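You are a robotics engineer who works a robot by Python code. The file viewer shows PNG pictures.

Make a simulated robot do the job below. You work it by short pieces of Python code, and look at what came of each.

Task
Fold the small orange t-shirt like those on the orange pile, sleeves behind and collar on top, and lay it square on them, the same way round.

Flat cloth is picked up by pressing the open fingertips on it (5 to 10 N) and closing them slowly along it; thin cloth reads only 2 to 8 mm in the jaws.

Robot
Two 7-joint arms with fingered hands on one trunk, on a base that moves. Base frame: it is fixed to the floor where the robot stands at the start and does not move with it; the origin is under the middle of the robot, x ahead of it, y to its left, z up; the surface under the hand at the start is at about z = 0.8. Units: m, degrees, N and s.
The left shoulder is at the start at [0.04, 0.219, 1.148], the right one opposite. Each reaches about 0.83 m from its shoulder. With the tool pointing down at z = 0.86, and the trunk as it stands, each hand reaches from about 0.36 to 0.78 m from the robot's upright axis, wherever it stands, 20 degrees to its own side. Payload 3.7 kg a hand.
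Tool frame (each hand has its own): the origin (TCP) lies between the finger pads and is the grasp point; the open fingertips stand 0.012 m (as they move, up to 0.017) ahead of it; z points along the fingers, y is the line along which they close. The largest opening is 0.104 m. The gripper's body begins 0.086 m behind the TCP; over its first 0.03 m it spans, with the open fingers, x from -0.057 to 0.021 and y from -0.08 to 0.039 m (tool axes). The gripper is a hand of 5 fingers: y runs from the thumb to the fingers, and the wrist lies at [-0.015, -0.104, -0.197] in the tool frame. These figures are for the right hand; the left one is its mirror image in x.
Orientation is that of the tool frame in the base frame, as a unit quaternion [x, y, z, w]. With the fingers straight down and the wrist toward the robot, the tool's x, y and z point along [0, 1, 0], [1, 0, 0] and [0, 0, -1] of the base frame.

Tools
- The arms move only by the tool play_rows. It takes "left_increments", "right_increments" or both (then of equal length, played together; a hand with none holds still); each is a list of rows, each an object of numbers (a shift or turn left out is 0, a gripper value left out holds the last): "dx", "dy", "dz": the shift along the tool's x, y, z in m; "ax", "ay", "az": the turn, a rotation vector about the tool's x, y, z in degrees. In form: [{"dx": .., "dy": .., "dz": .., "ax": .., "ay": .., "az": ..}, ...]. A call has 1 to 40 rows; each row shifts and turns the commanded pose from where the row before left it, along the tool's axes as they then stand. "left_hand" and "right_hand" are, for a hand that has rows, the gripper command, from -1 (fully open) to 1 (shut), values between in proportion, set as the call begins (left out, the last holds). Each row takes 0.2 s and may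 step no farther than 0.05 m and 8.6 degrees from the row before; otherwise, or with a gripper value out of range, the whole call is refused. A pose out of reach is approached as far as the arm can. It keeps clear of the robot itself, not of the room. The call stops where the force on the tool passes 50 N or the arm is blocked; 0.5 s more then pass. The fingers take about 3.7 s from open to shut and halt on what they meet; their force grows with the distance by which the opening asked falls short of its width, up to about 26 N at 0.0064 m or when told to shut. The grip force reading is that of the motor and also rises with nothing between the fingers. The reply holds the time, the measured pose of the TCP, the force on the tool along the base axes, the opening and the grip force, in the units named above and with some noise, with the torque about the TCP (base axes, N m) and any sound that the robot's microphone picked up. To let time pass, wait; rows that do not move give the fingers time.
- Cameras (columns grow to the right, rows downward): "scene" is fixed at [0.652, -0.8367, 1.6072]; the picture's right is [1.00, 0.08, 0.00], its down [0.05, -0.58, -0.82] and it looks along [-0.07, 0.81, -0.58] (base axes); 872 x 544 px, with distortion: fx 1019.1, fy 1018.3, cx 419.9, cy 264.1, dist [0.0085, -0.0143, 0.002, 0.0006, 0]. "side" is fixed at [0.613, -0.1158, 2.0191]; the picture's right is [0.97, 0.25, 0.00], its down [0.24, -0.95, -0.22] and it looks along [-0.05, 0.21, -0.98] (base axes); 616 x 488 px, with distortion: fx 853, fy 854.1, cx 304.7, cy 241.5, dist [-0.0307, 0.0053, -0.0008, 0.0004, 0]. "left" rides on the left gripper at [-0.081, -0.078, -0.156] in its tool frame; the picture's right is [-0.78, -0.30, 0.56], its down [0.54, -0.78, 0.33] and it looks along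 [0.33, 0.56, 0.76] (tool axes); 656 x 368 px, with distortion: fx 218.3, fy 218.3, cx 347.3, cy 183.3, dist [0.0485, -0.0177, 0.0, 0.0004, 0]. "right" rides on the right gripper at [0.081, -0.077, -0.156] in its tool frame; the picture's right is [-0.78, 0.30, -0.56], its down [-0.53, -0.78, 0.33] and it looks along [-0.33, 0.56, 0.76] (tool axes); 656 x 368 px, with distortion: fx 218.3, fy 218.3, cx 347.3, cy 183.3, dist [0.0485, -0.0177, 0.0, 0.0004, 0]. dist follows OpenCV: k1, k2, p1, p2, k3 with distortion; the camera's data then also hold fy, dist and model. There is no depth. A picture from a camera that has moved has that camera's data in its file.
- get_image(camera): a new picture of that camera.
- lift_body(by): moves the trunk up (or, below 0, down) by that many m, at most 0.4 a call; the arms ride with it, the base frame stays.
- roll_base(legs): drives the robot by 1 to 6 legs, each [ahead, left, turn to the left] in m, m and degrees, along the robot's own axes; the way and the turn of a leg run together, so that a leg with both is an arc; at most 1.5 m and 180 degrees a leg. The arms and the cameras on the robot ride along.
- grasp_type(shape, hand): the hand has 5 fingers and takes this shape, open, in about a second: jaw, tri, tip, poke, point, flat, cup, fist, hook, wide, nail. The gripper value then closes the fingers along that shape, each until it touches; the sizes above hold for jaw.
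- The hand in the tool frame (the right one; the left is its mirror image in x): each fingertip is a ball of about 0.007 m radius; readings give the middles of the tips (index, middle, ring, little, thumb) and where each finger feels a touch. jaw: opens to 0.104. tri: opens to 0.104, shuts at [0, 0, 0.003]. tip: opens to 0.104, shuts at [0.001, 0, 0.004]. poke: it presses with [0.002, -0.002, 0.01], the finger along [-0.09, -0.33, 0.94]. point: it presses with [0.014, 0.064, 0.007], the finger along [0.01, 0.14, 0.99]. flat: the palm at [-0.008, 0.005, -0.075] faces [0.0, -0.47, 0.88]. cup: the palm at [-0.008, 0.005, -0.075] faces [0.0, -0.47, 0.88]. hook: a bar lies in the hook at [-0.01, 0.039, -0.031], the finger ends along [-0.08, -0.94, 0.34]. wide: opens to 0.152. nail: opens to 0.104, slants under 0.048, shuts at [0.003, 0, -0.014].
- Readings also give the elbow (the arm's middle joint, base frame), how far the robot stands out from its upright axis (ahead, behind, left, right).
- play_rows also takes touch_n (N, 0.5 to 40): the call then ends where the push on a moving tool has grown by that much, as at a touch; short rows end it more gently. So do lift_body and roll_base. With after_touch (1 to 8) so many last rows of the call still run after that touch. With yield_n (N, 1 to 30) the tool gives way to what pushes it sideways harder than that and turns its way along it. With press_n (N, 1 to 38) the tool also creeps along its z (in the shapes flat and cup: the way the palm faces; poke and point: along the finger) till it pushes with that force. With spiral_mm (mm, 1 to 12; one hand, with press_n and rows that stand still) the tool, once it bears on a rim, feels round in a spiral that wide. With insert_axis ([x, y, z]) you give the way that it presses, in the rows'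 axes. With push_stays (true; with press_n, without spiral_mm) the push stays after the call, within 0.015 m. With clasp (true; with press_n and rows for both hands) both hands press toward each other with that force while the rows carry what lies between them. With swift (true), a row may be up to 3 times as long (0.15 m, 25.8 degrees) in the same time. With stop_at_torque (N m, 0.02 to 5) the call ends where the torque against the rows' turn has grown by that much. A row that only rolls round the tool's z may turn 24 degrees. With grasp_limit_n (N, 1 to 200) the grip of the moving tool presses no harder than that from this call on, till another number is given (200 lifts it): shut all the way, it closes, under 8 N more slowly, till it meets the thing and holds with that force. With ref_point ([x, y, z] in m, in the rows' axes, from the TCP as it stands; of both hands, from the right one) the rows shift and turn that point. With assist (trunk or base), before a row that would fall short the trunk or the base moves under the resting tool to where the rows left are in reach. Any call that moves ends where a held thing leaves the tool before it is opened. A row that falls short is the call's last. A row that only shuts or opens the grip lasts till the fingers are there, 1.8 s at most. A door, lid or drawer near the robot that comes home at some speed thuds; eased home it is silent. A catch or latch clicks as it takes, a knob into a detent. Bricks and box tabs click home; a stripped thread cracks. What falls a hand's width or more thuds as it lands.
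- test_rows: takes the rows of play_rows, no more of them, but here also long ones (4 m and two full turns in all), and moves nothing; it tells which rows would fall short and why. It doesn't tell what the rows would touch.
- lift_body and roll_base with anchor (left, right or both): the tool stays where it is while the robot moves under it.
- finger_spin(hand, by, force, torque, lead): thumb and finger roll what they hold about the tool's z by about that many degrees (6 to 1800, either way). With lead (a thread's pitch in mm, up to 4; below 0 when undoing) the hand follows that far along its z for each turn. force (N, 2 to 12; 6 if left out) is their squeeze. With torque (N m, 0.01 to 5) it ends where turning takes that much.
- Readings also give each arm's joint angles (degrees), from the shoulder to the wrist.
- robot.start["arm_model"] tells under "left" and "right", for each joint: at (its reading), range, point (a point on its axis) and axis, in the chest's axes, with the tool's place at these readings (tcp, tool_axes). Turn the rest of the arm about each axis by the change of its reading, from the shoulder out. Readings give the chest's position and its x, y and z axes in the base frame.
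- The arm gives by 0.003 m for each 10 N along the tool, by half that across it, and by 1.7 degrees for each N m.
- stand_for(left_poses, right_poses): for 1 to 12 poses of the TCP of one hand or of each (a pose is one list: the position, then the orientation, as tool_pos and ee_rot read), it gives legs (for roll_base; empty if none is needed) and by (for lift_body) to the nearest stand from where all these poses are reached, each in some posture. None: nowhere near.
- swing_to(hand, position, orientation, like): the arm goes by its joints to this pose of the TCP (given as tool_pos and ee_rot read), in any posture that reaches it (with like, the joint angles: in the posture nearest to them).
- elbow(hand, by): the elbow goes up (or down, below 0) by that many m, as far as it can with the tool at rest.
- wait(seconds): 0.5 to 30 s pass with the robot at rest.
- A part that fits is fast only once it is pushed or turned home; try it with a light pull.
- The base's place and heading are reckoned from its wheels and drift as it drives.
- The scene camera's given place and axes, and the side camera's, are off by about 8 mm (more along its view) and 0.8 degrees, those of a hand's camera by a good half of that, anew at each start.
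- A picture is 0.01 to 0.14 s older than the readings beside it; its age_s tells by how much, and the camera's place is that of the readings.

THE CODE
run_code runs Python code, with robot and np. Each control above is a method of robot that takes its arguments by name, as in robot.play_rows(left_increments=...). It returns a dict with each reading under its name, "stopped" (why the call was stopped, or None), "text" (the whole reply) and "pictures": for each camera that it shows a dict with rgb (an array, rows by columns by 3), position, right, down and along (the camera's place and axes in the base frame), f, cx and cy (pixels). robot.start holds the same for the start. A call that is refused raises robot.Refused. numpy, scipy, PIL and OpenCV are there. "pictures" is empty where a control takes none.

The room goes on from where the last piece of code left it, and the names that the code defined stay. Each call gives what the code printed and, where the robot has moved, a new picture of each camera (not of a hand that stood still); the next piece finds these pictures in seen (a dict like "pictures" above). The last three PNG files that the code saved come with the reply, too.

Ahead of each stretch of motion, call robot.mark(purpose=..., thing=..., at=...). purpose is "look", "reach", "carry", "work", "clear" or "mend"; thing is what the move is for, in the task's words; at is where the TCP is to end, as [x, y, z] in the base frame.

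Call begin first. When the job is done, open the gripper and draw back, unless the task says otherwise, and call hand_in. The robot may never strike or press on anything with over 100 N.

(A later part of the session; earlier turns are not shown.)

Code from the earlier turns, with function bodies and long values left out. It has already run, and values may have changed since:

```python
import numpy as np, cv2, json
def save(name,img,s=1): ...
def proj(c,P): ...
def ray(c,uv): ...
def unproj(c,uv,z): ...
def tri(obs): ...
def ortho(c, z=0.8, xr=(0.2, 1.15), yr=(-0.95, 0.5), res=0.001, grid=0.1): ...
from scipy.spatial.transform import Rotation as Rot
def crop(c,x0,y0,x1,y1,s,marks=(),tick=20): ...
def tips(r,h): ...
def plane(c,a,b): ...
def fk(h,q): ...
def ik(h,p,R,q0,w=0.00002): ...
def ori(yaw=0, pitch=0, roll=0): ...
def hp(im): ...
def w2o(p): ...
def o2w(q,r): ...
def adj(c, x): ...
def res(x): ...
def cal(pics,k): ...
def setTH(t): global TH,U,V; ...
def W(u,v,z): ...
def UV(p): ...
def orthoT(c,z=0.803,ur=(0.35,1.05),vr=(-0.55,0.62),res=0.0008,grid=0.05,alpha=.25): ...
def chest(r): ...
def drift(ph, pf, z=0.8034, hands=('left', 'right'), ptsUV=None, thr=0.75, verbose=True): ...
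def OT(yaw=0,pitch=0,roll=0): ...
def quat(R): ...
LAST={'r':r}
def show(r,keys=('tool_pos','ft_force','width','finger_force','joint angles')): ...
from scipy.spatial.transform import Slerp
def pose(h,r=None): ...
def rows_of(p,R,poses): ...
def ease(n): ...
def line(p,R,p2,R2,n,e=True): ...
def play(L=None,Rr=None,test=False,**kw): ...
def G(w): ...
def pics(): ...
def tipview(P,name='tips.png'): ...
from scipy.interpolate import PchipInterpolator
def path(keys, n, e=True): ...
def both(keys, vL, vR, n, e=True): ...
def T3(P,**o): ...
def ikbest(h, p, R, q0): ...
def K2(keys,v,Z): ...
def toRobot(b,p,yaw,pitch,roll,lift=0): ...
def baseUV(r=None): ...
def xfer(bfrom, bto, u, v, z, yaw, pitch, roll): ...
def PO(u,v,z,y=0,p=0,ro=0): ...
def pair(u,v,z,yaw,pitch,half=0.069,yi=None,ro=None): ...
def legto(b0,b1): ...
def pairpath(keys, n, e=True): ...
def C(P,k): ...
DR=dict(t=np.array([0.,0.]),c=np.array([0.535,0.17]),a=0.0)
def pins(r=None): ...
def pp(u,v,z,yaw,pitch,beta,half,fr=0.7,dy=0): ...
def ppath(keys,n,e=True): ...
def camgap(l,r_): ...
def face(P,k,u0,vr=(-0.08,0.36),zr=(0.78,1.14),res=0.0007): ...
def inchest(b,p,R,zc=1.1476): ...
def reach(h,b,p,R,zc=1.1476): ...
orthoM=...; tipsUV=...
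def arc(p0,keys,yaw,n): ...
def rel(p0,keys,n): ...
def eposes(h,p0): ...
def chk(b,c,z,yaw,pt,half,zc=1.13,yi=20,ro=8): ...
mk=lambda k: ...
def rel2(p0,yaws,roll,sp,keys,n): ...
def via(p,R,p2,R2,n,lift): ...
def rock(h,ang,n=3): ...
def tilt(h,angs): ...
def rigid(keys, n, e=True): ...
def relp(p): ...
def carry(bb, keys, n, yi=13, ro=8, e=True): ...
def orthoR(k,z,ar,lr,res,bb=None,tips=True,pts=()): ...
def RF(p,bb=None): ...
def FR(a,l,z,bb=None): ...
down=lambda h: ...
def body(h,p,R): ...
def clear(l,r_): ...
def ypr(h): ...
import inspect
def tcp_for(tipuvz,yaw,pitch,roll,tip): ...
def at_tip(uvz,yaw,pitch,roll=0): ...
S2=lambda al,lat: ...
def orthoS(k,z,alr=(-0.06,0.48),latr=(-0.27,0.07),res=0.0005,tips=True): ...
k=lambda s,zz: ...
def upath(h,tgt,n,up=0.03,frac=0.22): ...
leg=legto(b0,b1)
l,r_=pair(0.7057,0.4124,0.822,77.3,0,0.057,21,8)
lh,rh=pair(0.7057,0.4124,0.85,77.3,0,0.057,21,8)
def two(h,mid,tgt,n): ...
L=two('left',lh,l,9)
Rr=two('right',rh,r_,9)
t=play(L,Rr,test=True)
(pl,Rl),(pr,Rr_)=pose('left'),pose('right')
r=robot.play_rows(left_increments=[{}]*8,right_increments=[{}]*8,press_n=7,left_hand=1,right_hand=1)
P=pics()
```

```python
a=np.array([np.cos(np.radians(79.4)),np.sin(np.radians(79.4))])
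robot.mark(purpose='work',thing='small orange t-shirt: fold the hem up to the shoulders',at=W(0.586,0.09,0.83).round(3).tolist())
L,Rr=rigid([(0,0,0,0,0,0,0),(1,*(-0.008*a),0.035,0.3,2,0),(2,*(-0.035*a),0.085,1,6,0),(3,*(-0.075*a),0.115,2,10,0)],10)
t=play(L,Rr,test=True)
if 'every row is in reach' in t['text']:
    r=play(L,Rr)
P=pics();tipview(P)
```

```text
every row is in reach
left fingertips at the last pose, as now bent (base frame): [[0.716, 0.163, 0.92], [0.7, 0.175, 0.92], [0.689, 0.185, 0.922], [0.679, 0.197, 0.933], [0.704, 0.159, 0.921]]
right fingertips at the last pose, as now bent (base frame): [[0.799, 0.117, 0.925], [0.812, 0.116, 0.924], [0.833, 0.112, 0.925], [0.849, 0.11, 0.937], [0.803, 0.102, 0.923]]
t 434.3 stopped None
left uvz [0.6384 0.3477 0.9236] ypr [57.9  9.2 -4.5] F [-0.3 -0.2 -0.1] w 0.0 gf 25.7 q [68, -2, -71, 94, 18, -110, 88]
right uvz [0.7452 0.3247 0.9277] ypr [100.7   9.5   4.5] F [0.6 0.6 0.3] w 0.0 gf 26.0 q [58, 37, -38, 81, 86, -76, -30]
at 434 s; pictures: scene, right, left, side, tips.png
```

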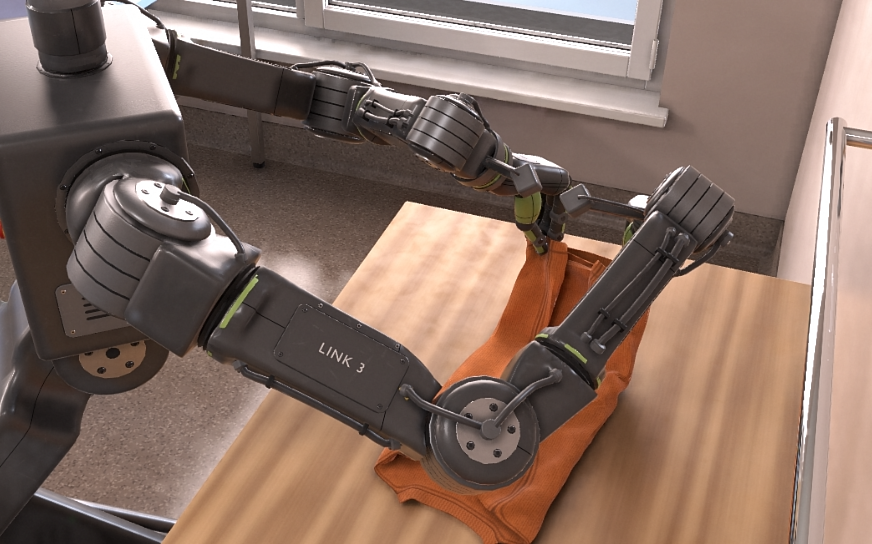

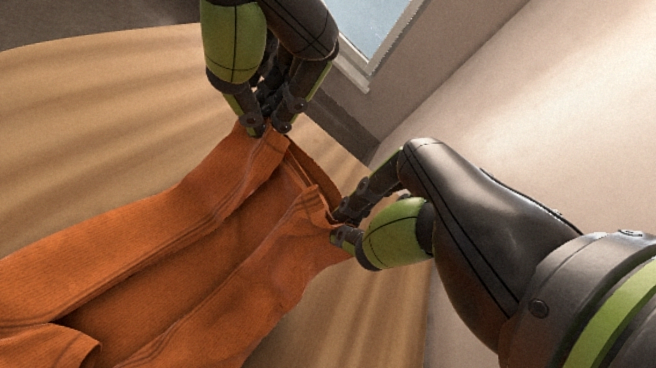

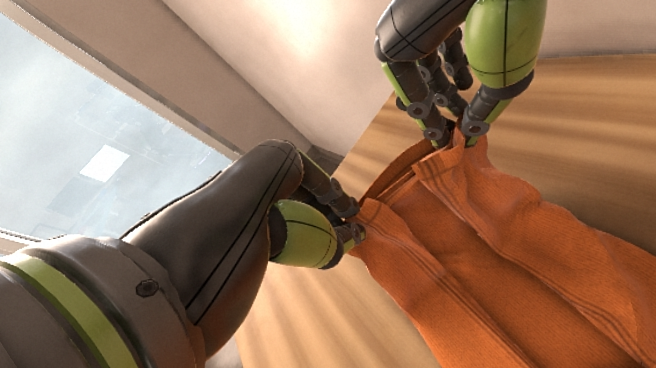

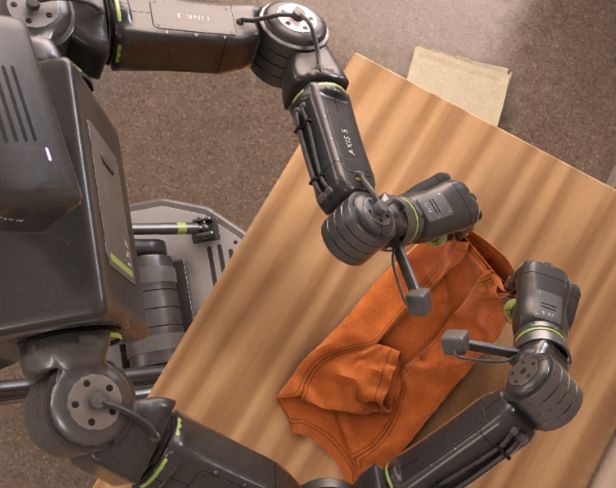

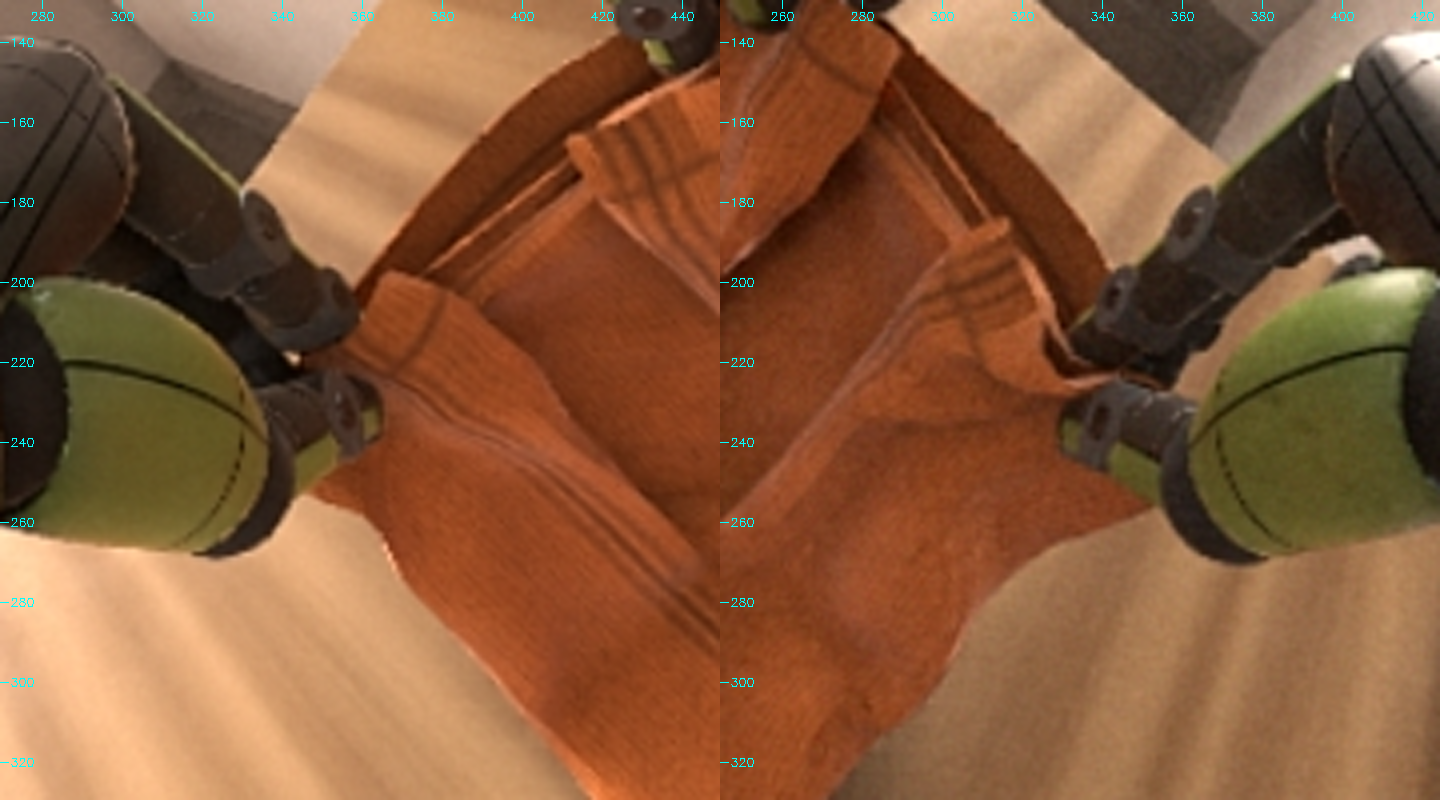

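```python
r=LAST['r'];print('elbows',UV(r['left_elbow']).round(3),UV(r['right_elbow']).round(3),r['chest position'])
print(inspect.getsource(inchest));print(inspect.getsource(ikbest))
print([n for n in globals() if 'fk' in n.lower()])
```

```text
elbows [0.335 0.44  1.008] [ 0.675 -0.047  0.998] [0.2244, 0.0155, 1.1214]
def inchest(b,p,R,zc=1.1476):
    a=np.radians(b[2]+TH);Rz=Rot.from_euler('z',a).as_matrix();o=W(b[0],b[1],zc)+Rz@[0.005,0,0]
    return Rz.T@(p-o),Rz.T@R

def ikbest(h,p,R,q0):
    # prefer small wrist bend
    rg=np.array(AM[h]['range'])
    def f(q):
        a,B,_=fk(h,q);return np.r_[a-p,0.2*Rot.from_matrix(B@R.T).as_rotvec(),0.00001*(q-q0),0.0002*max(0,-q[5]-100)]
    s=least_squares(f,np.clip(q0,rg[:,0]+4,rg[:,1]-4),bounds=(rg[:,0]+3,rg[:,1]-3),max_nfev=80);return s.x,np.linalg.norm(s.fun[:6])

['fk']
at 434 s; pictures: none, as the robot has not moved
```

```python
b0=baseUV();b1=(b0[0]-0.232*a[0],b0[1]-0.232*a[1],b0[2])
r=robot.roll_base(legs=[legto(b0,b1)]);show(r);print(baseUV(),UV(r['right_elbow']))
P=pics()
save('a.png',np.vstack([np.hstack([orthoM(k,0.806,(0.50,0.80),(-0.04,0.30),0.0006) for k in ks]) for ks in (('left','right'),('side','scene'))]))
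```

```text
t 436.9 stopped None
left uvz [0.5917 0.1203 0.9236] ypr [58.   9.4 -4.5] F [-0.  -0.2  0.4] w 0.0 gf 26.1 q [68, -2, -71, 94, 18, -111, 88]
right uvz [0.6987 0.0973 0.9277] ypr [100.8   9.4   4.5] F [0.2 0.6 0.1] w 0.0 gf 26.0 q [58, 37, -38, 81, 86, -76, -30]
[ 0.16096117 -0.15232499 41.3       ] [ 0.62916325 -0.27496374  0.998     ]
at 437 s; pictures: scene, right, left, side, a.png
```

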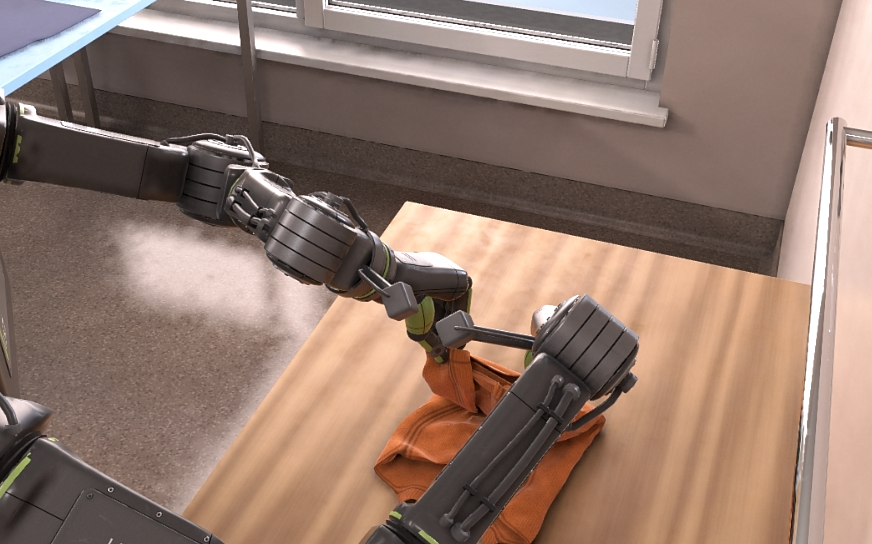

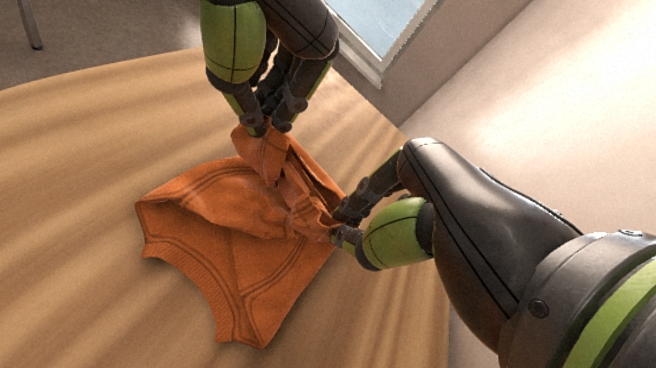

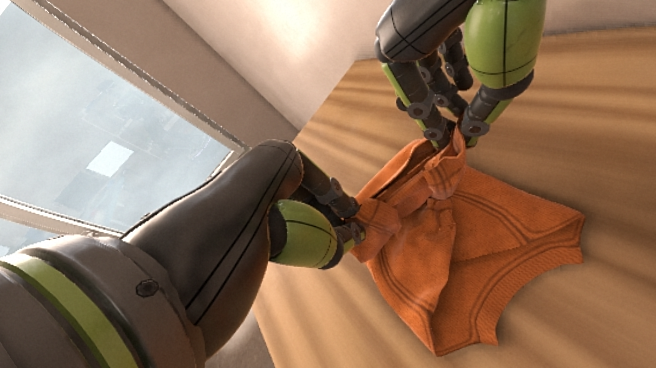

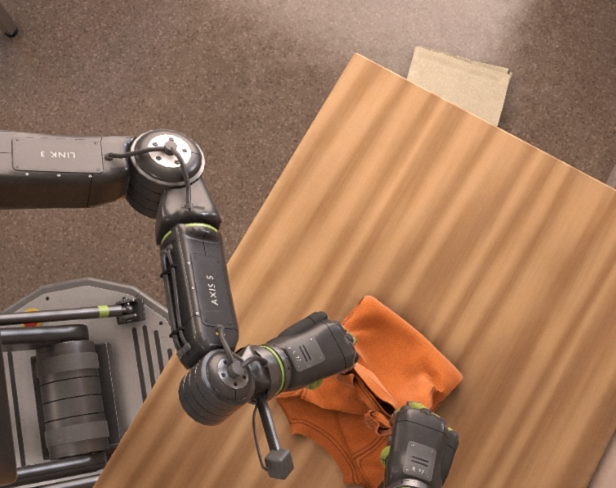

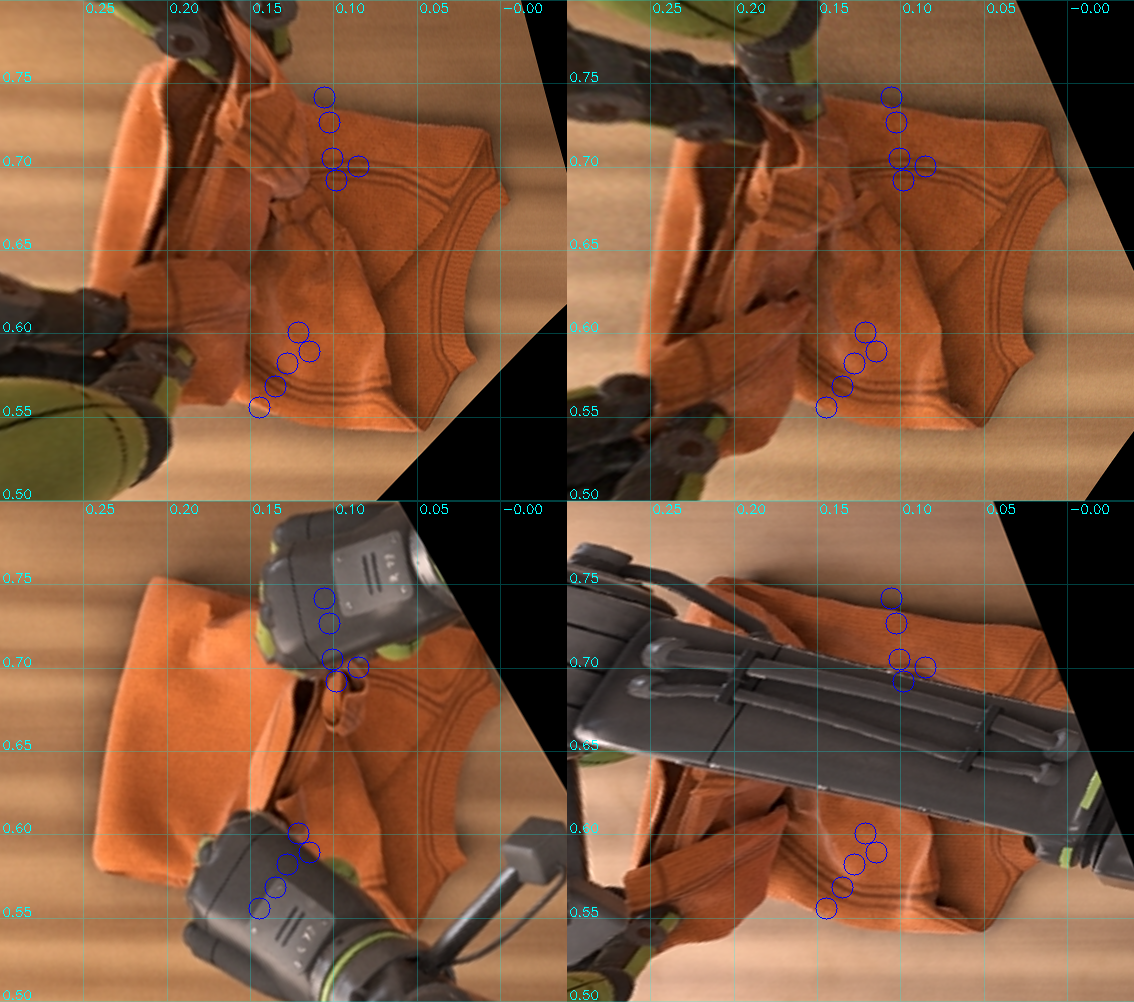

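```python
c=(UV(pose('left')[0])+UV(pose('right')[0]))/2;tg=np.array([0.633,0.029])+0.047*a;dd=tg-c[:2];print(c,tg,dd)
L,Rr=rigid([(0,0,0,0,0,0,0),(1,*(0.6*dd),-0.035,0,6,0),(2,*dd,0.836-c[2],0,11,0)],9)
t=play(L,Rr,test=True)
if 'every row is in reach' in t['text']:
    r=play(L,Rr);print(UV(r['right_elbow']))
P=pics()
save('a.png',np.vstack([np.hstack([orthoM(k,0.81,(0.50,0.80),(-0.04,0.30),0.0006) for k in ks]) for ks in (('left','right'),('side','scene'))]));tipview(P)
```

```text
[0.64519601 0.10877732 0.92565   ] [0.64164571 0.07519796] [-0.0035503  -0.03357936]
every row is in reach
left fingertips at the last pose, as now bent (base frame): [[0.599, -0.074, 0.831], [0.583, -0.063, 0.832], [0.572, -0.053, 0.834], [0.56, -0.043, 0.846], [0.586, -0.079, 0.83]]
right fingertips at the last pose, as now bent (base frame): [[0.681, -0.121, 0.835], [0.694, -0.122, 0.835], [0.715, -0.126, 0.837], [0.73, -0.131, 0.851], [0.685, -0.135, 0.831]]
t 439.2 stopped None
left uvz [0.5878 0.087  0.8341] ypr [57.  19.6 -0.6] F [-0.  -0.2  1. ] w 0.0 gf 26.3 q [67, -6, -93, 90, 13, -107, 104]
right uvz [0.6947 0.0635 0.8385] ypr [1.018e+02 1.970e+01 1.000e-01] F [0.2 0.1 0.6] w 0.0 gf 25.8 q [37, 43, -31, 88, 91, -59, -46]
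[ 0.59324891 -0.34303723  0.9412    ]
at 439 s; pictures: scene, right, left, side, a.png, tips.png
```

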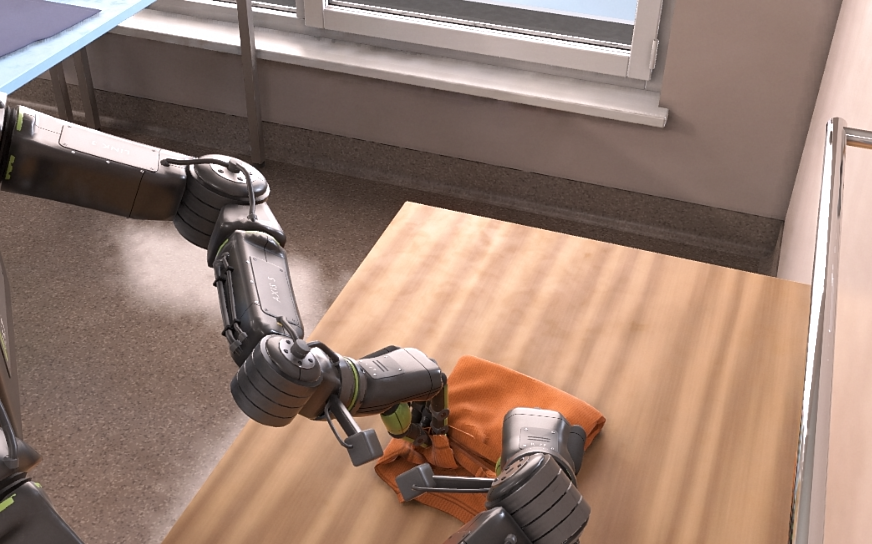

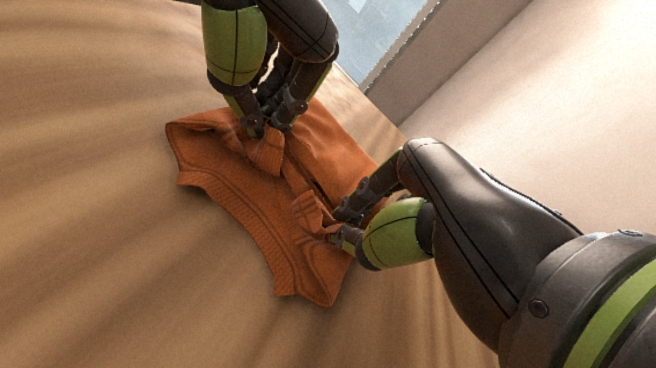

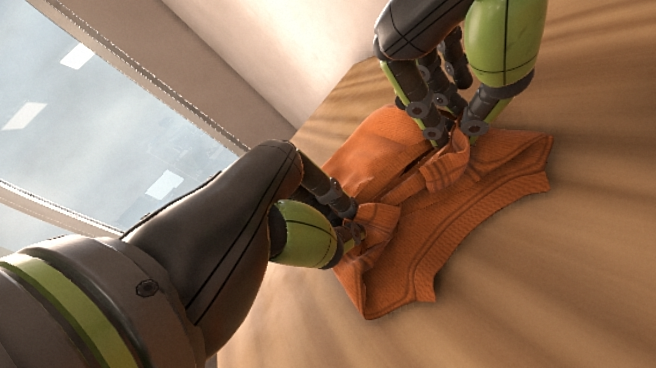

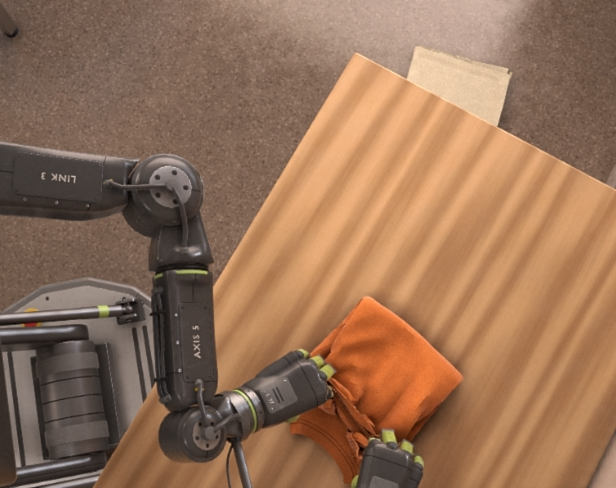

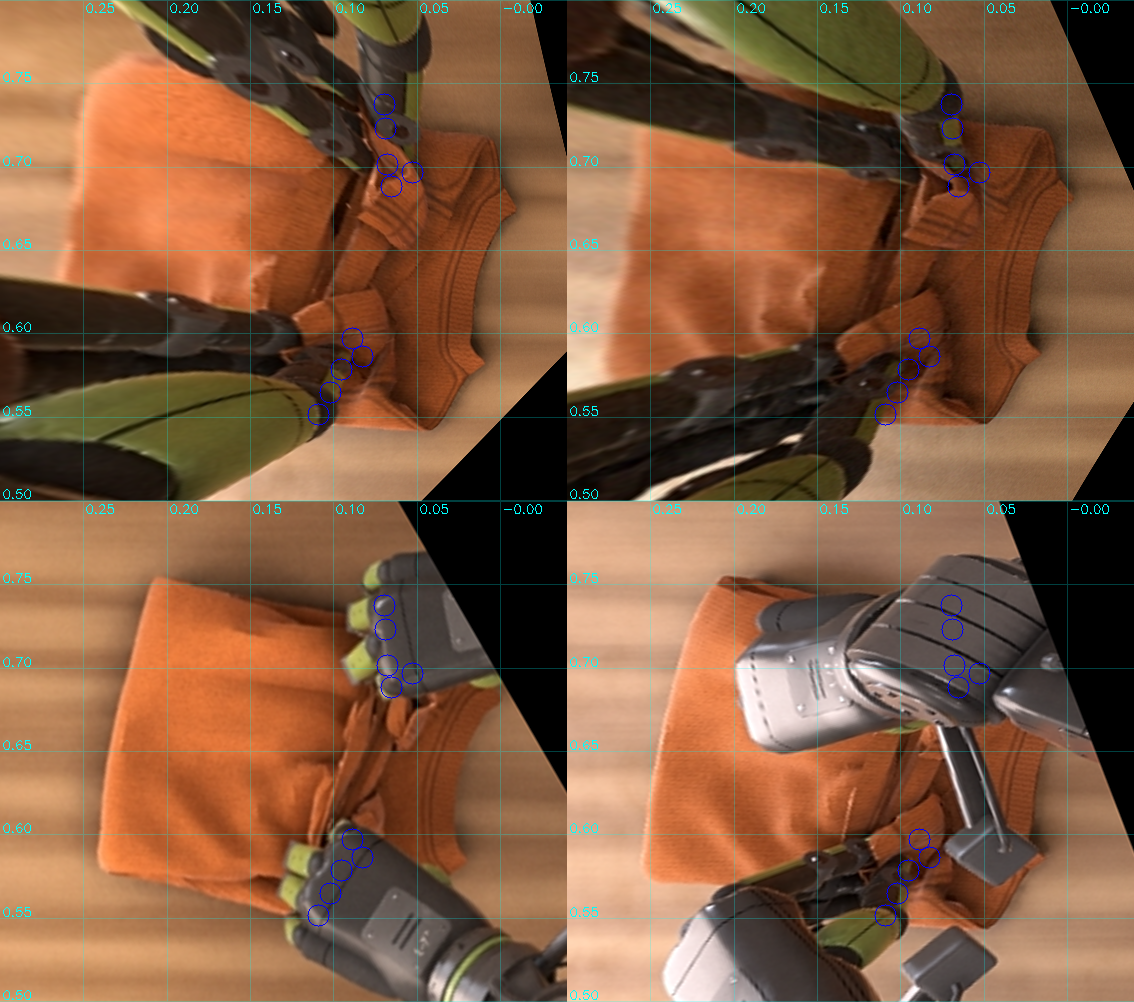

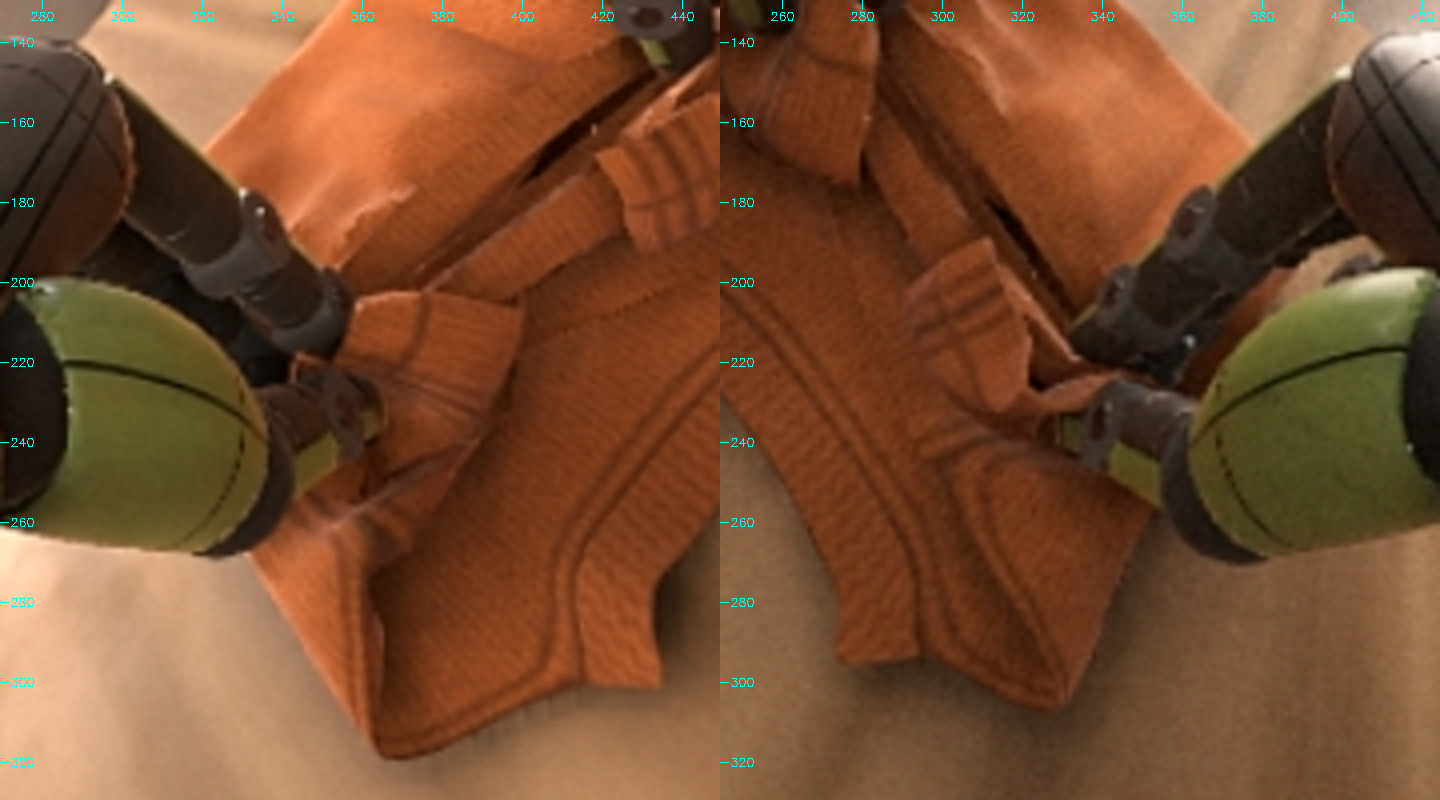

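```python
robot.mark(purpose='clear',thing='small orange t-shirt: let the hem go',at=W(0.575,0.05,0.86).round(3).tolist())
L,Rr=rigid([(0,0,0,0,0,0,0),(1,*(-0.008*a),0.0,0,-3,0),(2,*(-0.028*a),0.0,0,-11,0),(3,*(-0.046*a),0.001,0,-17,0),(4,*(-0.046*a),0.028,0,-15,0)],13)
t=play(L,Rr,test=True)
if 'every row is in reach' in t['text']:
    r=play(L,Rr,left_hand=G(0.05),right_hand=G(0.05));print(UV(r['right_elbow']))
P=pics()
save('a.png',np.vstack([np.hstack([orthoM(k,0.81,(0.50,0.80),(-0.04,0.30),0.0006) for k in ks]) for ks in (('left','right'),('side','scene'))]));tipview(P)
```

```text
every row is in reach
left fingertips at the last pose, as now bent (base frame): [[0.578, -0.117, 0.858], [0.562, -0.106, 0.858], [0.551, -0.095, 0.859], [0.541, -0.083, 0.87], [0.566, -0.121, 0.86]]
right fingertips at the last pose, as now bent (base frame): [[0.661, -0.162, 0.863], [0.674, -0.163, 0.861], [0.695, -0.167, 0.862], [0.711, -0.169, 0.874], [0.665, -0.177, 0.862]]
t 442.5 stopped None
left uvz [0.5796 0.0411 0.8619] ypr [58.3  5.9 -5.8] F [-0.3  0.1  0.3] w 0.0496 gf 0.1 q [74, -7, -90, 93, 32, -105, 111]
right uvz [0.6873 0.0186 0.8662] ypr [100.4   5.7   6.3] F [0.3 0.3 0.3] w 0.0496 gf 0.0 q [45, 47, -35, 91, 88, -74, -32]
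[ 0.61350715 -0.34873052  0.9758    ]
at 443 s; pictures: scene, right, left, side, a.png, tips.png
```

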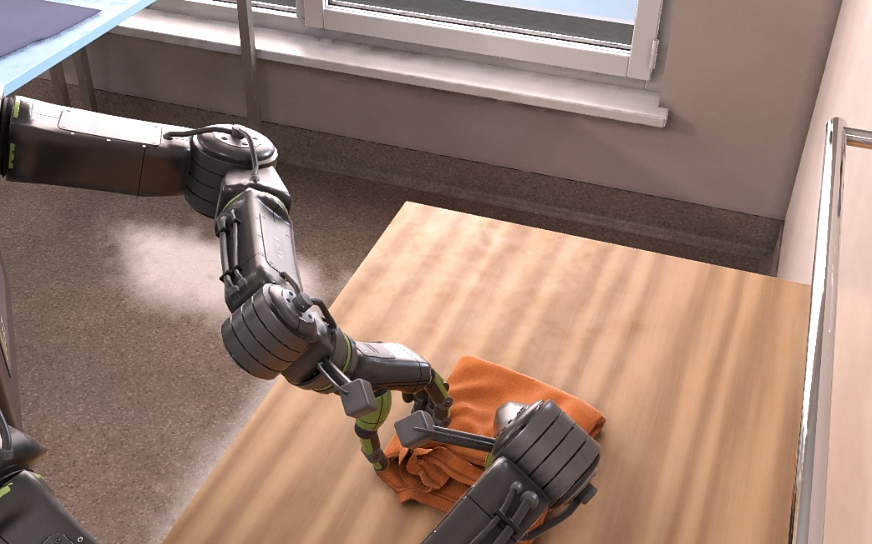

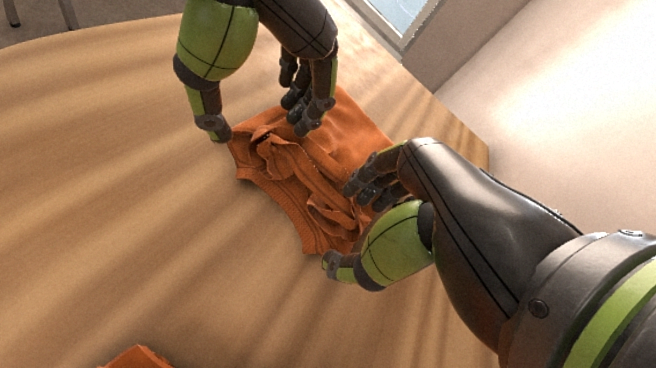

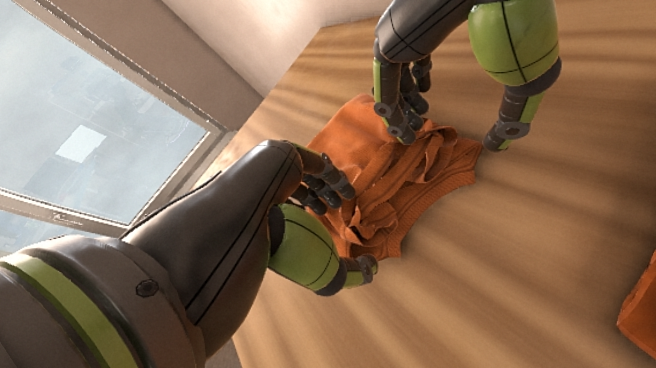

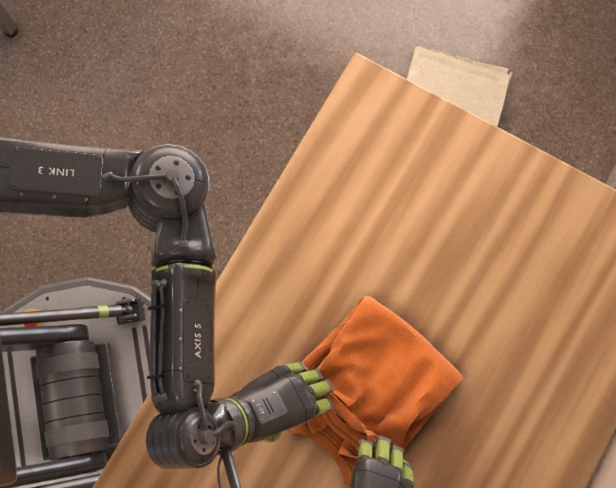

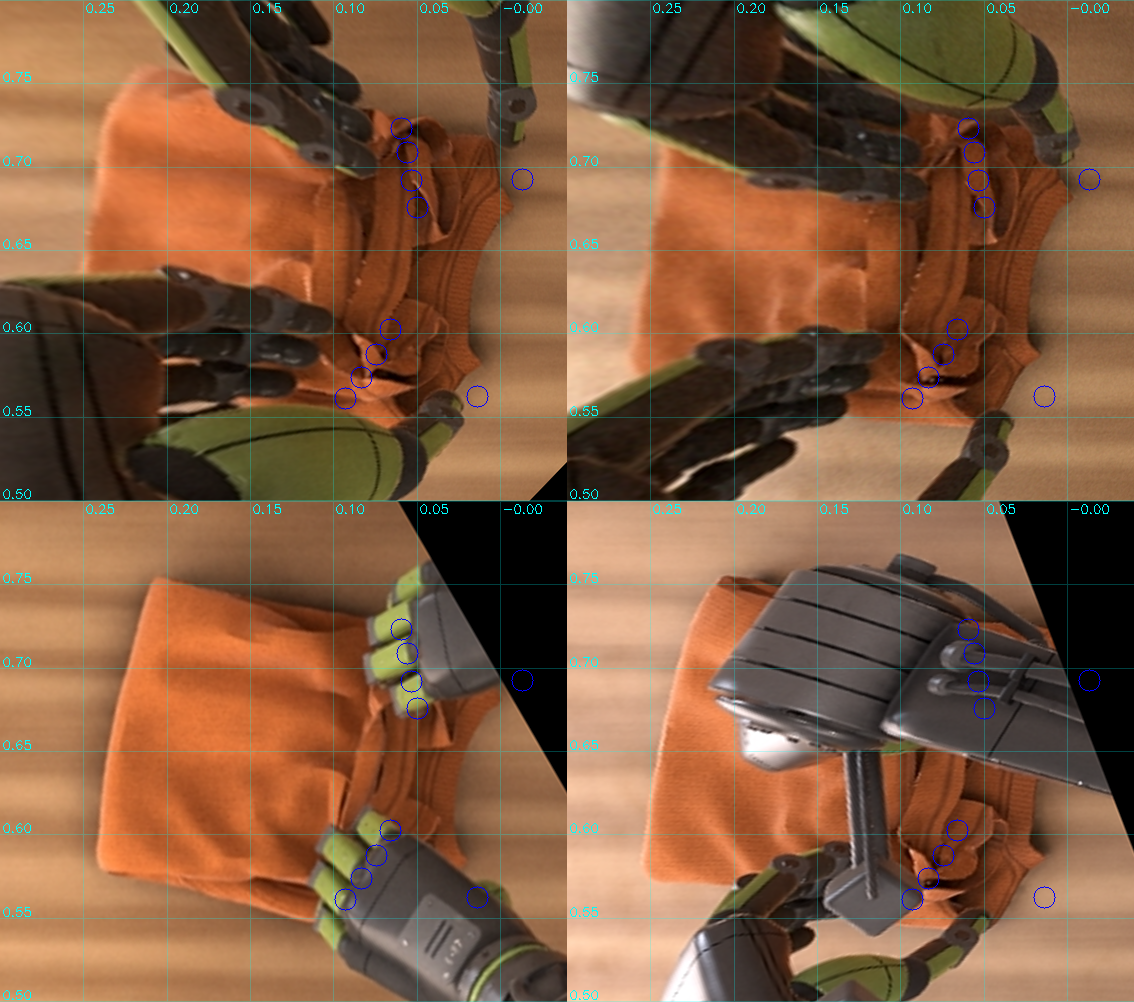

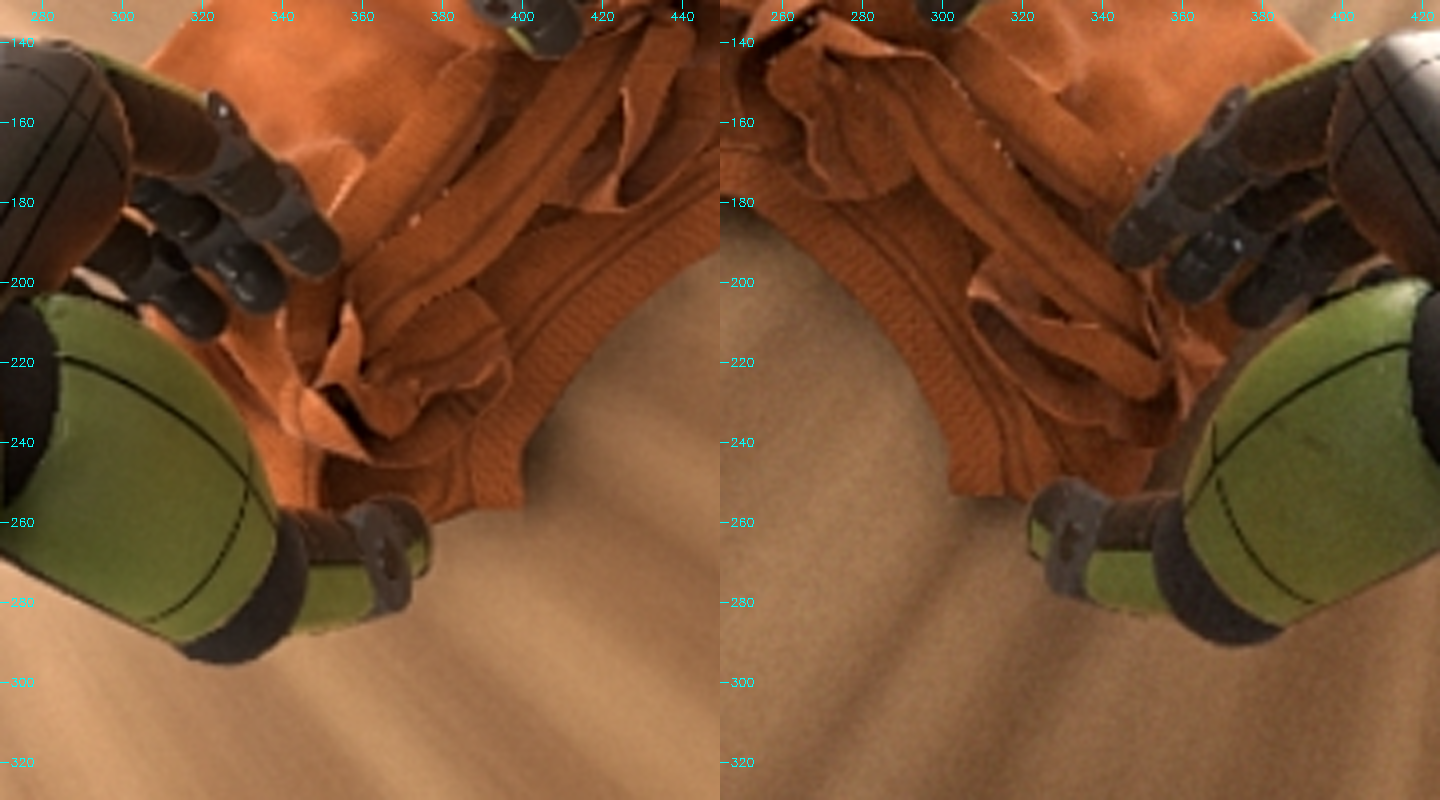

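```python
a=np.array([np.cos(np.radians(78.0)),np.sin(np.radians(78.0))]);SH=np.array([0.6335,0.0275])
c=SH+0.0355*a
lh,rh=pair(*c,0.852,78,6,0.063,17,6);l,r_=pair(*c,0.830,78,6,0.063,17,6)
robot.mark(purpose='reach',thing='folded small orange t-shirt: both shoulder corners, all layers',at=l[0].round(3).tolist())
L=two('left',lh,l,7);Rr=two('right',rh,r_,7)
print(min(clear(a_,b) for a_,b in zip(L,Rr)),min(camgap(a_,b) for a_,b in zip(L,Rr)))
t=play(L,Rr,test=True)
if 'every row is in reach' in t['text']:
    r=play(L,Rr,left_hand=G(0.056),right_hand=G(0.056));print(UV(r['right_elbow']));print(tipsUV('left').round(4),tipsUV('right').round(4))
P=pics()
save('a.png',np.hstack([orthoM(k,0.804,(0.51,0.76),(-0.04,0.14),0.0003) for k in ('left','right')]));tipview(P)
```

```text
-0.0001292789511938633 0.05011210744395915
every row is in reach
left fingertips at the last pose, as now bent (base frame): [[0.605, -0.065, 0.83], [0.594, -0.053, 0.828], [0.582, -0.041, 0.831], [0.571, -0.028, 0.842], [0.555, -0.107, 0.824]]
right fingertips at the last pose, as now bent (base frame): [[0.69, -0.107, 0.834], [0.707, -0.11, 0.833], [0.724, -0.112, 0.836], [0.738, -0.114, 0.847], [0.684, -0.172, 0.828]]
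t 444.4 stopped None
left uvz [0.5798 0.0752 0.8298] ypr [60.8  5.7 -4.2] F [-0.4 -0.3  0.4] w 0.0545 gf 0.1 q [72, -4, -92, 90, 30, -102, 110]
right uvz [0.7016 0.0497 0.8348] ypr [95.5  5.9  4. ] F [0.4 0.3 0.4] w 0.0545 gf 0.0 q [45, 43, -38, 87, 81, -68, -30]
[ 0.61004186 -0.32800271  0.962     ]
[[0.6032 0.1028 0.8302]
 [0.5877 0.1106 0.8287]
 [0.5733 0.1182 0.8314]
 [0.5596 0.1289 0.8419]
 [0.5628 0.0437 0.8238]] [[0.6919 0.0842 0.8351]
 [0.7084 0.0851 0.8331]
 [0.7263 0.0874 0.8366]
 [0.7418 0.0903 0.848 ]
 [0.7051 0.0148 0.8277]]
at 444 s; pictures: scene, right, left, side, a.png, tips.png
```

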